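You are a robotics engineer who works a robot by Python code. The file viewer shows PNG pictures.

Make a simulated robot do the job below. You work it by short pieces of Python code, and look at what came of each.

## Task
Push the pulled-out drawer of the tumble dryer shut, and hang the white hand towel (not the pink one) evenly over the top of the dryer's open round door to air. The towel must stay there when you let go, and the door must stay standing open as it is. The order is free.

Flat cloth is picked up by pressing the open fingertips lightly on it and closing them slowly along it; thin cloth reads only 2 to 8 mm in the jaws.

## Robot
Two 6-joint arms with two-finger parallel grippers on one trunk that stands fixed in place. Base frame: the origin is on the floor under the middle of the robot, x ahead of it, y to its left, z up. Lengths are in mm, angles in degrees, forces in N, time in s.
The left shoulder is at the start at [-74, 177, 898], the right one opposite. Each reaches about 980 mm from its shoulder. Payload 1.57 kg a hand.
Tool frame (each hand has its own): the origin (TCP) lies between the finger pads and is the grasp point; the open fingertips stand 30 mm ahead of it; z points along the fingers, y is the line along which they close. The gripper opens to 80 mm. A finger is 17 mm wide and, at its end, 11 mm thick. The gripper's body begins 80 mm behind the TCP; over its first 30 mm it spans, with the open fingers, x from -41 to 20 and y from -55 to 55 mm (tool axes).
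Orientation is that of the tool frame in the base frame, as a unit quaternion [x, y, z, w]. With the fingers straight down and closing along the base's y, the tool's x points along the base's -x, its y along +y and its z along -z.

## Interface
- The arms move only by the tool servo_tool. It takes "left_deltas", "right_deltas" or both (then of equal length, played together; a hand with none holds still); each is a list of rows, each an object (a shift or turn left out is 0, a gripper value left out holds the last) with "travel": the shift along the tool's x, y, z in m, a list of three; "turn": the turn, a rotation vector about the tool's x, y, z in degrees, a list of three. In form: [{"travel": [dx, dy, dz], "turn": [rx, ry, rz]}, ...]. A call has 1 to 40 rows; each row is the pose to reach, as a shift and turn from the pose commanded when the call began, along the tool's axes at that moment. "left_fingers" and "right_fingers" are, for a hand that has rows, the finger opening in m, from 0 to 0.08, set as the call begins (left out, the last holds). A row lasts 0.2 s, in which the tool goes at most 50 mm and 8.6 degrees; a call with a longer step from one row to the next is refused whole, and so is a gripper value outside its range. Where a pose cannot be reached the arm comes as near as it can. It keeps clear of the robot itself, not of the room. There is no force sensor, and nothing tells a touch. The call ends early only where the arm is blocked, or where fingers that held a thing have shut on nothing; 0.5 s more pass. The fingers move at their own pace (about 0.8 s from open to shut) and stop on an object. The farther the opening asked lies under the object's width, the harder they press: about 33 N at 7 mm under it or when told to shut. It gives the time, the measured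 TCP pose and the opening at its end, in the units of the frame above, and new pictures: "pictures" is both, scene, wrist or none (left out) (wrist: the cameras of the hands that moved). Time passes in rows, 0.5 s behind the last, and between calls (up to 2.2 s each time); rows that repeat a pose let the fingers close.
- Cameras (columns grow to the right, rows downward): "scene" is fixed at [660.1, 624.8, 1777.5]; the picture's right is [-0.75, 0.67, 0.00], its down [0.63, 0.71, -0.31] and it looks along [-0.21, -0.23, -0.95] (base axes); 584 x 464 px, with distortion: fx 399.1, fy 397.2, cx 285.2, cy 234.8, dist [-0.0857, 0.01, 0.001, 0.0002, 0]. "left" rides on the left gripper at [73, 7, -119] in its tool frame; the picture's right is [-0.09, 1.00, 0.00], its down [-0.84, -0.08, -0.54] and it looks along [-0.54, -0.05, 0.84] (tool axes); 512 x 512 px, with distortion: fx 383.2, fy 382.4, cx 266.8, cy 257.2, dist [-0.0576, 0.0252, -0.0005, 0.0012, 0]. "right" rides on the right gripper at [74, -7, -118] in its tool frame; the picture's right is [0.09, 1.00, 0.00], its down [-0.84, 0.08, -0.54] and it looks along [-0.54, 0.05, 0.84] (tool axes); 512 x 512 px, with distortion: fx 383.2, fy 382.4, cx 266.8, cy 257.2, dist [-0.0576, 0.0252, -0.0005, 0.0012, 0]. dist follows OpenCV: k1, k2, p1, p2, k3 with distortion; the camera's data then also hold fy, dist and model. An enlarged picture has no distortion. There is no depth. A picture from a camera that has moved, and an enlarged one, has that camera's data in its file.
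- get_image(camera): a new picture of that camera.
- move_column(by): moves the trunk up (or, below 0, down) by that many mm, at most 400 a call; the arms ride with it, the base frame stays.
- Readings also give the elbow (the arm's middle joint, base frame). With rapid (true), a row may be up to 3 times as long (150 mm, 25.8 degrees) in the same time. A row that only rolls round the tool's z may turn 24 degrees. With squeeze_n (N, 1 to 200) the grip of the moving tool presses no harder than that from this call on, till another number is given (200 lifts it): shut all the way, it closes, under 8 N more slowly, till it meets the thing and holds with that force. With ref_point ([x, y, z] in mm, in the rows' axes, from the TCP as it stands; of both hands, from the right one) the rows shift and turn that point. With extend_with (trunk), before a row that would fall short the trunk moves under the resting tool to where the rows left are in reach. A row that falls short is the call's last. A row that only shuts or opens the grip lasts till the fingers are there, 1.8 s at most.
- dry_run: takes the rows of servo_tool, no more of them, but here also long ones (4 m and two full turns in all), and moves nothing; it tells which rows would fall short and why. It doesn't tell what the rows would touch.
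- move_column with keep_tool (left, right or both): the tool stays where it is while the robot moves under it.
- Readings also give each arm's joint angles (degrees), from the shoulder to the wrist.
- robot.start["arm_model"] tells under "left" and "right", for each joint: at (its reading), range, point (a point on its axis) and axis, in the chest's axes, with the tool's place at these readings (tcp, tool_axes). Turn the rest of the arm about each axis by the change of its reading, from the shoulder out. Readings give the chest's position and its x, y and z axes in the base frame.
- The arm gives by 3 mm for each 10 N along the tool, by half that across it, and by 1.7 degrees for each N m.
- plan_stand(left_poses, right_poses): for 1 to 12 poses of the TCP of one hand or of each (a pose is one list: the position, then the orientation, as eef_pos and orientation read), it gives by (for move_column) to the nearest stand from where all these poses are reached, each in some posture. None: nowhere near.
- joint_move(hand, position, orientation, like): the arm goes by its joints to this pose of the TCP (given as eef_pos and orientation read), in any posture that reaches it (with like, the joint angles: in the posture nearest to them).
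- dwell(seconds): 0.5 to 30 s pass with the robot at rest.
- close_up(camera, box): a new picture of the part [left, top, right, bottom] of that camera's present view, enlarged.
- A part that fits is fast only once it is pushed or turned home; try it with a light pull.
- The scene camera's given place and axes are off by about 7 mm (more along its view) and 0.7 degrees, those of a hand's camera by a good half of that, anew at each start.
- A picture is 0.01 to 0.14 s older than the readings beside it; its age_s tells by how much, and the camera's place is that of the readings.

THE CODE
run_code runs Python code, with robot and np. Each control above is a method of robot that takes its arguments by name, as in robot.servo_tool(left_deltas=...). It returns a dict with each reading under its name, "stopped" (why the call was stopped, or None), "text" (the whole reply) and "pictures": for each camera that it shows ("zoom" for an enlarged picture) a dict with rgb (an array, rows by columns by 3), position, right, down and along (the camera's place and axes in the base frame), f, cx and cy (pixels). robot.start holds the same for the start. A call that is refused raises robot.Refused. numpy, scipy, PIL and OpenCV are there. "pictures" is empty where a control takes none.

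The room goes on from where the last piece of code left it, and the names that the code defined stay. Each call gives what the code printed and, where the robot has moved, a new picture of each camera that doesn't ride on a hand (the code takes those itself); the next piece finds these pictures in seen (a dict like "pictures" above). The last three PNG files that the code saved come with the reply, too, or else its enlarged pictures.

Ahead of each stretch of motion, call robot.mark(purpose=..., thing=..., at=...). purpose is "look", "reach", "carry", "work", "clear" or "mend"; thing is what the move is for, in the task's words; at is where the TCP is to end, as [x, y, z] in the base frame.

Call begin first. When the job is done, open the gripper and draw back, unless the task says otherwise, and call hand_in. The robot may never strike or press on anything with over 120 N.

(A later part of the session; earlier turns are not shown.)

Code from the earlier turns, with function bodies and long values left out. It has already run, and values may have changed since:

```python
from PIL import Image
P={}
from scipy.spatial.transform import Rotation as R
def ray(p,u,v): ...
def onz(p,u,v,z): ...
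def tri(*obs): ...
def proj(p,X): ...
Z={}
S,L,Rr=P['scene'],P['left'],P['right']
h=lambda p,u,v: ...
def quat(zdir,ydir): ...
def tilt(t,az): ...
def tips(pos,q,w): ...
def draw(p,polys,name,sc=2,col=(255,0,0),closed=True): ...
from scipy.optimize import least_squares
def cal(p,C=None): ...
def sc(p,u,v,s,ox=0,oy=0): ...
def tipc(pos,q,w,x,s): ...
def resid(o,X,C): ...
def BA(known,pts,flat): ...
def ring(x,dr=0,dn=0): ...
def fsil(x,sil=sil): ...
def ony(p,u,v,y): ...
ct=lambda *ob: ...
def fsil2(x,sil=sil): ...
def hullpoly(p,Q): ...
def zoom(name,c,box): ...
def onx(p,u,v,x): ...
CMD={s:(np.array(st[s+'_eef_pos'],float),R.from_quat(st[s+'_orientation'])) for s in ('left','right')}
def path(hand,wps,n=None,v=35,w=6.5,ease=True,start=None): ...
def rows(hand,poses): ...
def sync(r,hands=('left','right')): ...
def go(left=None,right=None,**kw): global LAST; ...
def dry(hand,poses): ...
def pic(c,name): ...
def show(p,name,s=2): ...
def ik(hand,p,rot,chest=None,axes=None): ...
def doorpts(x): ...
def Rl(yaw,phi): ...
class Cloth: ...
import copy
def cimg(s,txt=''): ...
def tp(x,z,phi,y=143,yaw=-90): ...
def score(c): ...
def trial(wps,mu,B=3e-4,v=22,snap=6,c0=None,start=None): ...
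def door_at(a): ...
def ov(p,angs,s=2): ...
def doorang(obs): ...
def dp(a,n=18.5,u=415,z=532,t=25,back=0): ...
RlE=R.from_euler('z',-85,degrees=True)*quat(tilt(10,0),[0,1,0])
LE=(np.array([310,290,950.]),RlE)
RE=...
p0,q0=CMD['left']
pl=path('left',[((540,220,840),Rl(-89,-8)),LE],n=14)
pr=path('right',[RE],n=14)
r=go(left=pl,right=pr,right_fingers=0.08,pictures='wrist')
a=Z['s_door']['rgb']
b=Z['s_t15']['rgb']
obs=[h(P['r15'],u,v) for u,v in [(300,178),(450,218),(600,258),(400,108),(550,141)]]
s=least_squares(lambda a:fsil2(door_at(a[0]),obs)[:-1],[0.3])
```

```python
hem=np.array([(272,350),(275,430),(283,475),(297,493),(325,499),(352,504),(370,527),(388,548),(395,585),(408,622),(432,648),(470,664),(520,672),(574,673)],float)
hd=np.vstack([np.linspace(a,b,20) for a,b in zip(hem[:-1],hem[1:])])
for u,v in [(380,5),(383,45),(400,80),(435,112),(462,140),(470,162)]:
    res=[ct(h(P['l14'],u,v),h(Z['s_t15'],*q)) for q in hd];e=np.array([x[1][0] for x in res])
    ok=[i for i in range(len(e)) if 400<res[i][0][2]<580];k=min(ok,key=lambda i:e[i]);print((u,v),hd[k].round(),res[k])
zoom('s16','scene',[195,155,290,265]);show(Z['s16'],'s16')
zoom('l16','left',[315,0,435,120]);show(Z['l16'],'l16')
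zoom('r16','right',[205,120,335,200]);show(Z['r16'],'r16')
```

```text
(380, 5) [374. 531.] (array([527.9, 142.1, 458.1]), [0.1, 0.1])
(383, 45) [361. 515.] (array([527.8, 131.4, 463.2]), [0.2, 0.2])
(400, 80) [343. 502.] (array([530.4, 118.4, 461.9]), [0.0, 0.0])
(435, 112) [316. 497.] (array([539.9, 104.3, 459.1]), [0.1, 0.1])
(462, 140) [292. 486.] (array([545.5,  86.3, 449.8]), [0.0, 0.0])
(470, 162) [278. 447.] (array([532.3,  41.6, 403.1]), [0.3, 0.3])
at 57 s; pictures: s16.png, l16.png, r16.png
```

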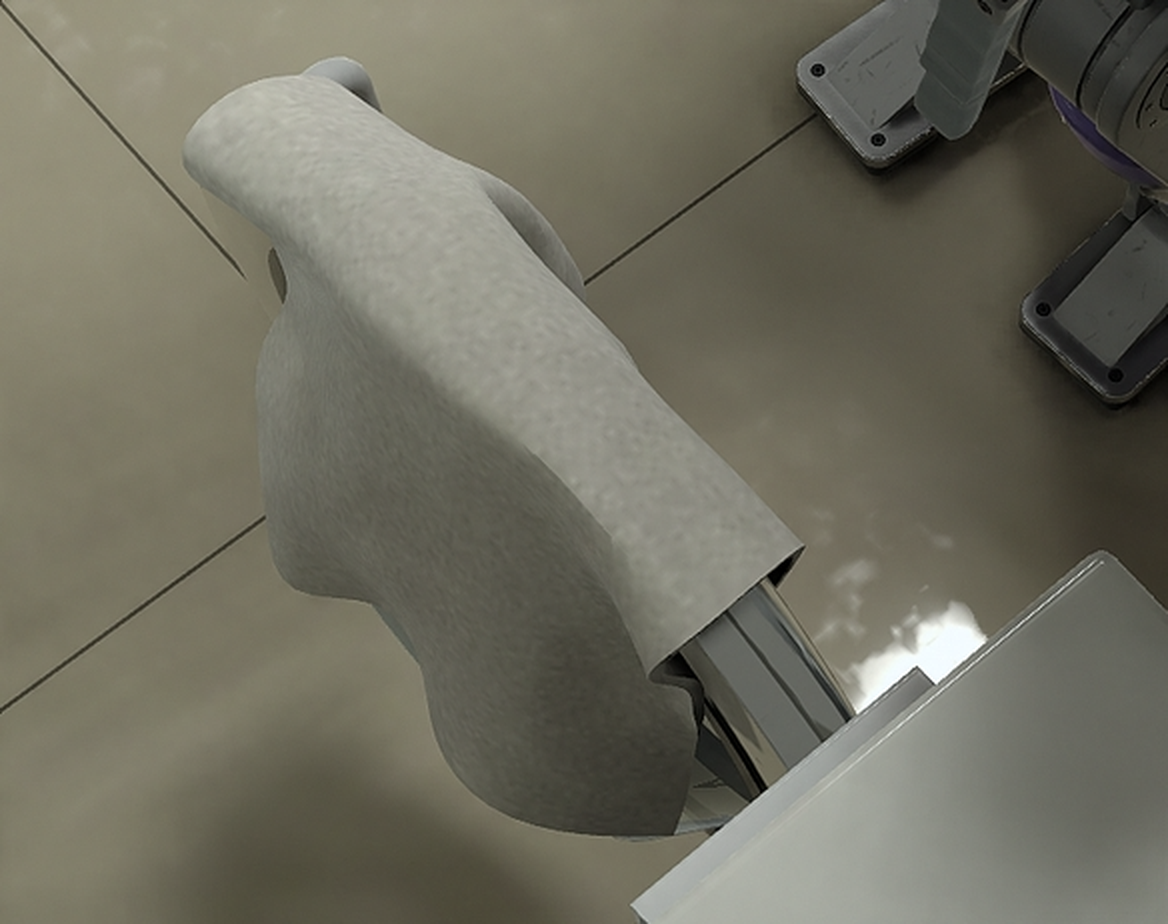

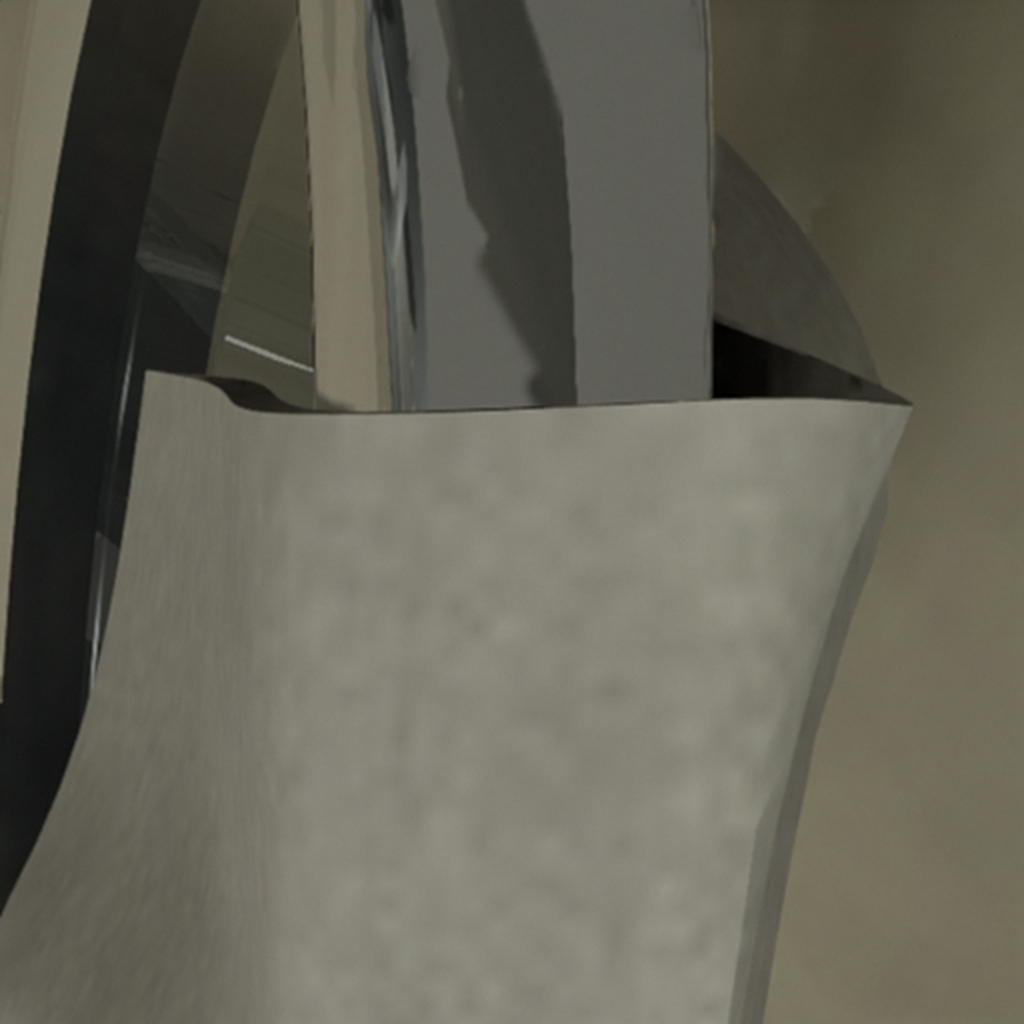

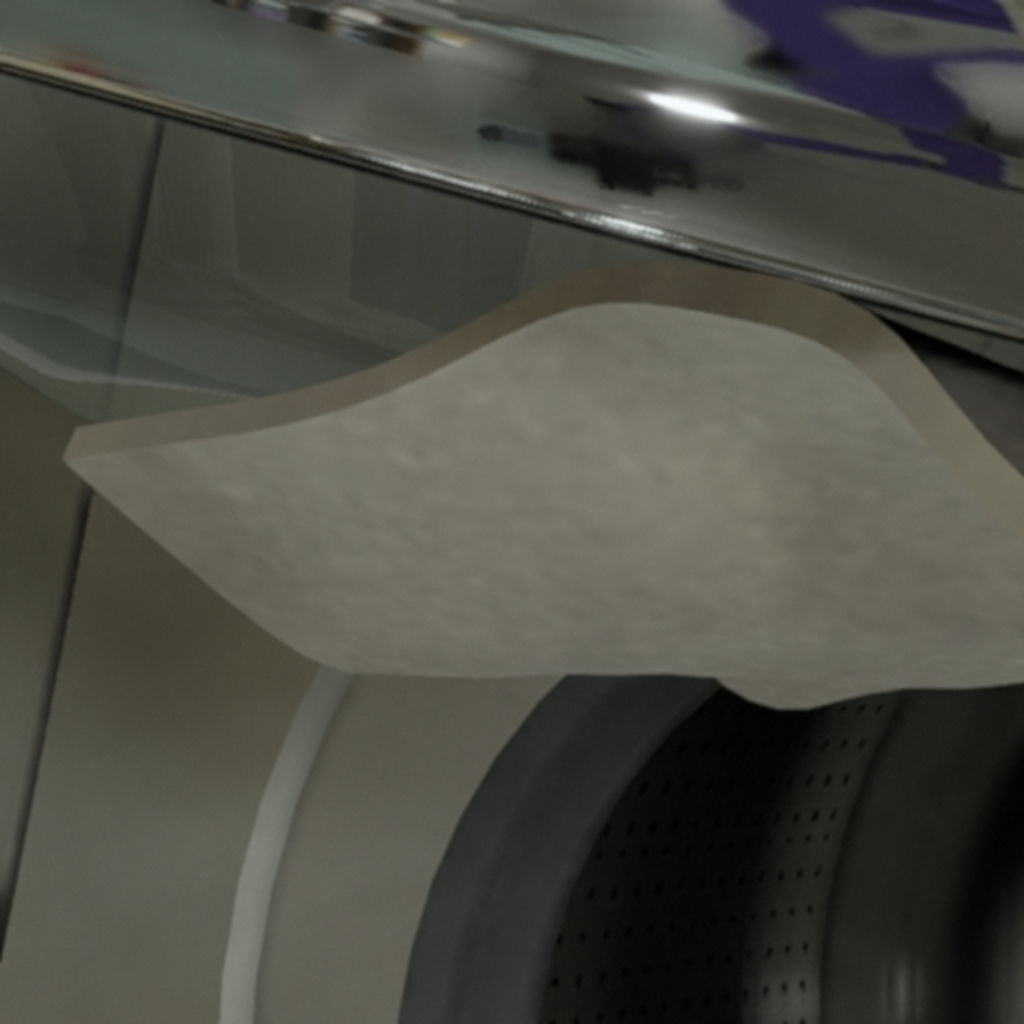

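```python
nh=np.array([(413,98),(400,190),(385,262),(355,335),(335,385),(327,415),(340,450),(375,490),(397,535),(404,567),(375,556),(345,538),(315,532),(290,542),(265,570),(254,595),(257,625)],float)
nd=np.vstack([np.linspace(a,b,15) for a,b in zip(nh[:-1],nh[1:])])
def match(ob,lo=420,hi=580):
    res=[ct(ob,h(Z['l15b'],*q)) for q in nd];e=np.array([x[1][0] for x in res])
    for i in range(1,len(e)-1):
        if e[i]<e[i-1] and e[i]<=e[i+1] and e[i]<3 and lo<res[i][0][2]<hi and e[i]<=e[max(0,i-6):i+7].min(): print('  ',nd[i].round(),res[i])
for ob in [h(Z['s16'],583,285),h(Z['s16'],584,300),h(Z['s16'],636,368),h(Z['r15b'],385,185),h(Z['r15b'],355,183)]:
    print(ob[1:]);match(ob)
print('bulge tip',ct(h(Z['r15b'],385,185),h(Z['l15b'],254,595)))
print('far +y corner',ct(h(Z['s16'],674,833),h(Z['l16'],718,135)))
hem2=np.array([(423,665),(432,725),(455,778),(500,812),(560,828),(620,834),(674,833)],float);hd2=np.vstack([np.linspace(a,b,20) for a,b in zip(hem2[:-1],hem2[1:])])
for u,v in [(718,135),(780,200),(840,300),(875,375)]:
    res=[ct(h(Z['l16'],u,v),h(Z['s16'],*q)) for q in hd2];k=np.argmin([x[1][0] for x in res]);print((u,v),hd2[k].round(),res[k])
```

```text
(291.25, 142.25)
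   [276. 558.] (array([377.8,  88.4, 508.9]), [0.0, 0.0])
(291.75, 149.75)
   [288. 544.] (array([382.2,  94.6, 509.9]), [0.2, 0.2])
(317.75, 183.75)
   [348. 459.] (array([395. , 149.3, 553.8]), [0.0, 0.0])
(192.25, 92.25)
   [256. 619.] (array([372.8,  54.9, 497. ]), [0.0, 0.0])
(177.25, 91.25)
   [254. 597.] (array([372.7,  57.6, 484.4]), [0.0, 0.0])
bulge tip (array([371.5,  62.6, 491.7]), [0.4, 0.4])
far +y corner (array([500. , 282.6, 488.3]), [7.2, 7.2])
(718, 135) [626. 834.] (array([510.7, 270.2, 460.8]), [0.1, 0.1])
(780, 200) [595. 831.] (array([520.5, 262.8, 468.6]), [0.2, 0.2])
(840, 300) [547. 825.] (array([533.4, 248.8, 471.2]), [0.0, 0.0])
(875, 375) [516. 816.] (array([541.1, 238.5, 474.4]), [0.0, 0.0])
at 57 s; pictures: none, as the robot has not moved
```

```python
print([onz(cal(Z['l15b']),u/2,v/2,z).round().tolist() for (u,v),z in zip(nh,[470,485,495,508,515,517,517,517,515,513,512,510,509,507,503,497,495])])
def draped(B,ksh,mu):
    c=Cloth(B,mu,ksh=ksh);u,v=c.uv.T*1000
    y=136-u*.97;far=np.interp(y,[-10,140,285],[252,243,220]);s=far-v
    prof=np.array([[-300,400,400],[-60,414,635],[-30,420,668],[0,444,679],[28,471,676],[110,520,612],[300,545,425]])
    c.x=np.c_[np.interp(s,prof[:,0],prof[:,1]),y,np.interp(s,prof[:,0],prof[:,2])-(y-148)**2/600]/1000
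    c.mu=5;c.run([None],T=1.5,damp=8);c.mu=mu;c.run([None],T=1.5,damp=5);return c
def lens(c):
    out=[]
    for i in range(c.nx):
        x=c.x[c.I[i]]*1000;k=np.nonzero(x[:,0]<444)[0][0];out.append(np.interp(444,[x[k,0],x[k-1,0]],[k,k-1])*417/20)
    out=np.array(out);X_=c.x*1000
    return 'far len +y/mid/-y %.0f %.0f %.0f mean %.0f | hem z near %s far %s | crest ends %s %s'%(out[0],out[7],out[-1],out.mean(),X_[c.I[[0,7,-1],-1],2].round(),X_[c.I[[0,7,-1],0],2].round(),X_[c.I[0,11],1:].round(),X_[c.I[-1,11],1:].round())
ims=[]
for B,ksh,mu in [(1.5e-4,0.01,0.8),(1.0e-4,0.03,1.2)]:
    c0=draped(B,ksh,mu);print(B,ksh,mu,lens(c0));ims.append(cimg(c0,'start'))
    for col,d in [(11,(0,0,-40)),(11,(0,25,-40)),(11,(0,40,-30)),(7,(0,0,-30))]:
        c=copy.deepcopy(c0);c.pin=c.I[col,[-2]];c.loc=np.zeros((1,3));p0=c.x[c.pin[0]]*1000
        c.run([(p0+np.array(d)*k/8,R.identity()) for k in range(1,9)]);c.run([None],T=1.5);print('  ',col,d,lens(c))
        if d[1]==25 or col==7: ims.append(cimg(c,str((col,d))))
Image.fromarray(np.hstack(ims)).save('a.png')
```

```text
[[420.0, 239.0, 470.0], [416.0, 214.0, 485.0], [411.0, 193.0, 495.0], [401.0, 173.0, 508.0], [395.0, 159.0, 515.0], [392.0, 149.0, 517.0], [398.0, 135.0, 517.0], [412.0, 120.0, 517.0], [423.0, 101.0, 515.0], [428.0, 86.0, 513.0], [416.0, 90.0, 512.0], [404.0, 97.0, 510.0], [393.0, 99.0, 509.0], [383.0, 94.0, 507.0], [375.0, 80.0, 503.0], [372.0, 66.0, 497.0], [374.0, 51.0, 495.0]]
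0.00015 0.01 0.8 far len +y/mid/-y 233 239 238 mean 238 | hem z near [483. 521. 481.] far [451. 474. 429.] | crest ends [283. 653.] [-11. 641.]
   11 (0, 0, -40) far len +y/mid/-y 233 242 248 mean 242 | hem z near [484. 525. 488.] far [448. 471. 425.] | crest ends [283. 652.] [-11. 641.]
   11 (0, 25, -40) far len +y/mid/-y 233 241 245 mean 241 | hem z near [484. 525. 485.] far [448. 471. 426.] | crest ends [283. 652.] [-11. 642.]
   11 (0, 40, -30) far len +y/mid/-y 233 241 242 mean 240 | hem z near [483. 525. 484.] far [450. 472. 427.] | crest ends [283. 652.] [-11. 641.]
   7 (0, 0, -30) far len +y/mid/-y 239 248 242 mean 244 | hem z near [491. 534. 481.] far [441. 470. 427.] | crest ends [283. 653.] [-12. 640.]
0.0001 0.03 1.2 far len +y/mid/-y 232 239 245 mean 239 | hem z near [489. 523. 490.] far [461. 470. 435.] | crest ends [285. 665.] [-14. 651.]
   11 (0, 0, -40) far len +y/mid/-y 231 240 246 mean 240 | hem z near [489. 528. 486.] far [457. 470. 434.] | crest ends [284. 663.] [-14. 650.]
   11 (0, 25, -40) far len +y/mid/-y 230 240 245 mean 239 | hem z near [487. 530. 485.] far [459. 470. 434.] | crest ends [284. 662.] [-14. 650.]
   11 (0, 40, -30) far len +y/mid/-y 230 240 245 mean 239 | hem z near [486. 530. 484.] far [460. 470. 435.] | crest ends [284. 661.] [-14. 650.]
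   7 (0, 0, -30) far len +y/mid/-y 236 245 246 mean 243 | hem z near [492. 538. 484.] far [450. 471. 433.] | crest ends [284. 662.] [-14. 648.]
at 57 s; pictures: a.png
```

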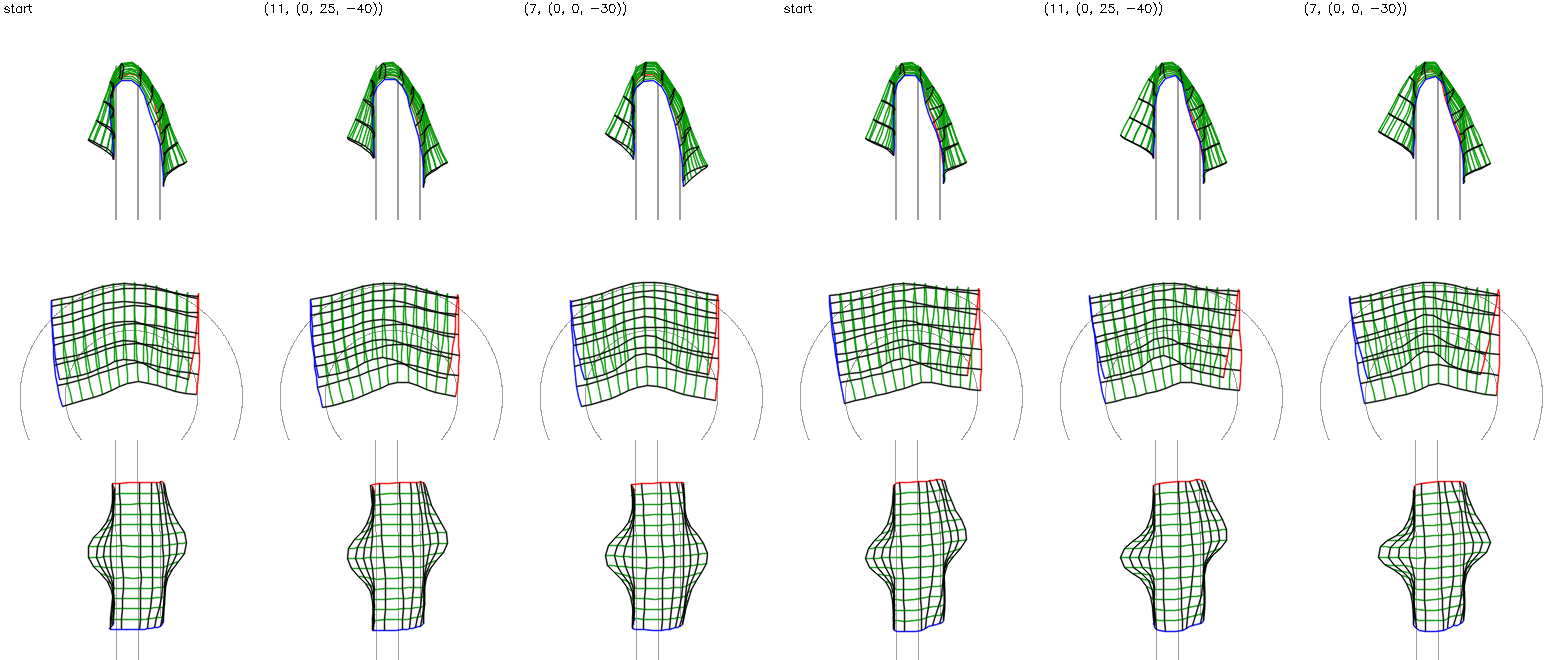

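```python
for a,b,z in [((678,781),(574,672),463),((781,548),(669,463),622),((657,652),(556,556),630)]:
    print(onz(Z['s_t14'],a[0]/2,a[1]/2,z).round(1),onz(Z['s_t15'],b[0]/2,b[1]/2,z).round(1))
zoom('s_dr17','scene',[205,190,315,280]);zoom('r17','right',[412,130,512,400]);pic('scene','s17')
Image.fromarray(np.hstack([Z['s_dr7']['rgb'],Z['s_dr17']['rgb']])).save('a.png')
Image.fromarray(np.hstack([S['rgb'],P['s17']['rgb']])).save('b.png')
```

```text
[502.5 284.2 463. ] [503.5 283.4 463. ]
[414.9 272.4 622. ] [415.4 272.9 622. ]
[490.8 275.4 630. ] [491.4 275.1 630. ]
at 57 s; pictures: r17.png, a.png, b.png
```

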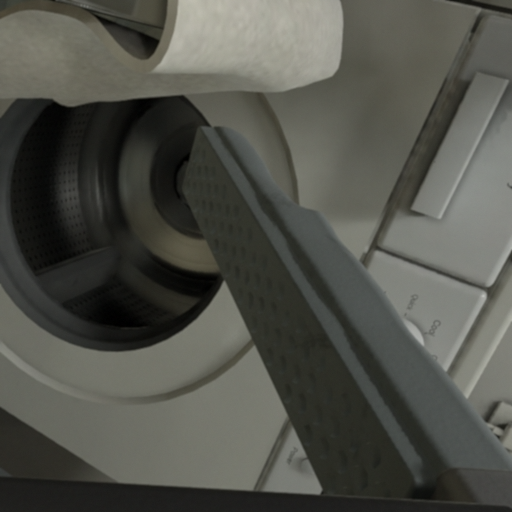

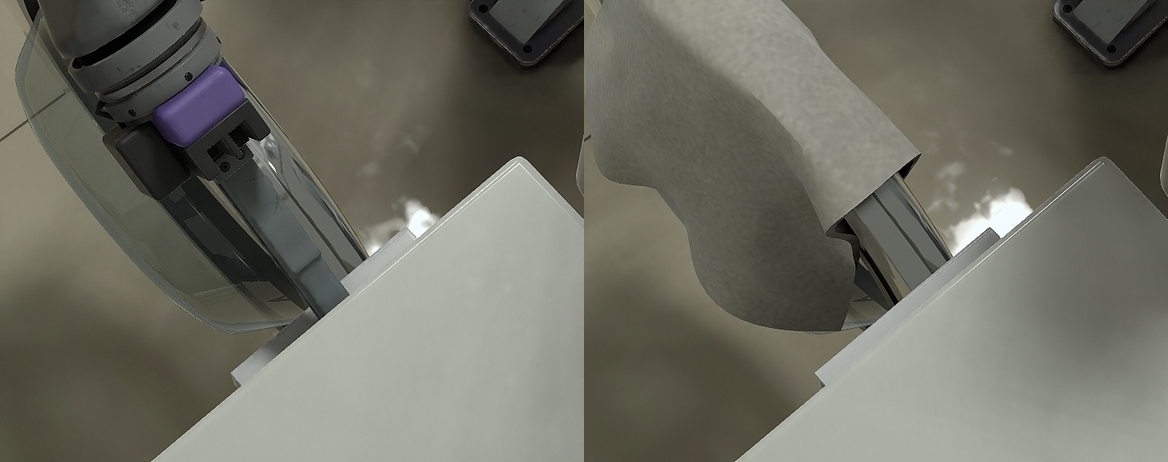

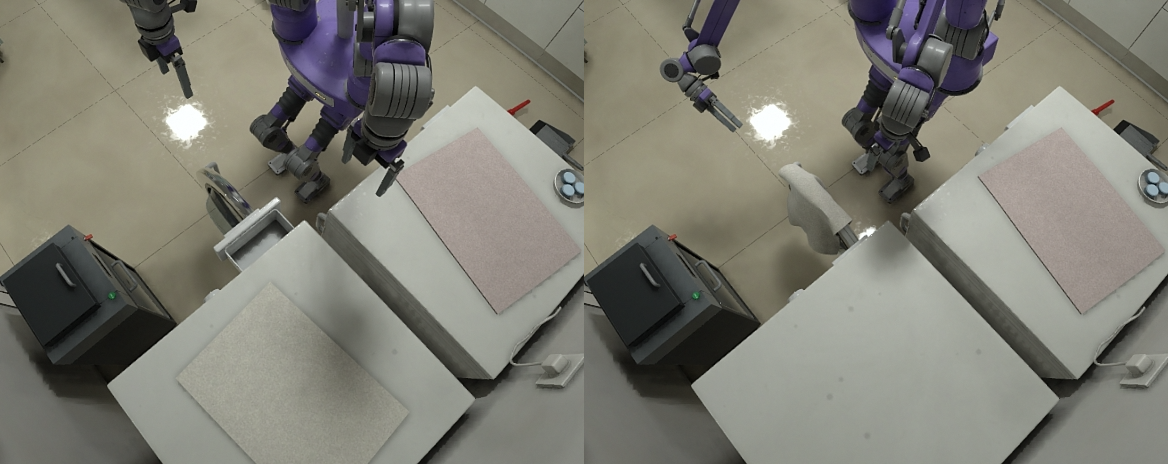

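Request:
hand_in()

```text
Handed in.
```

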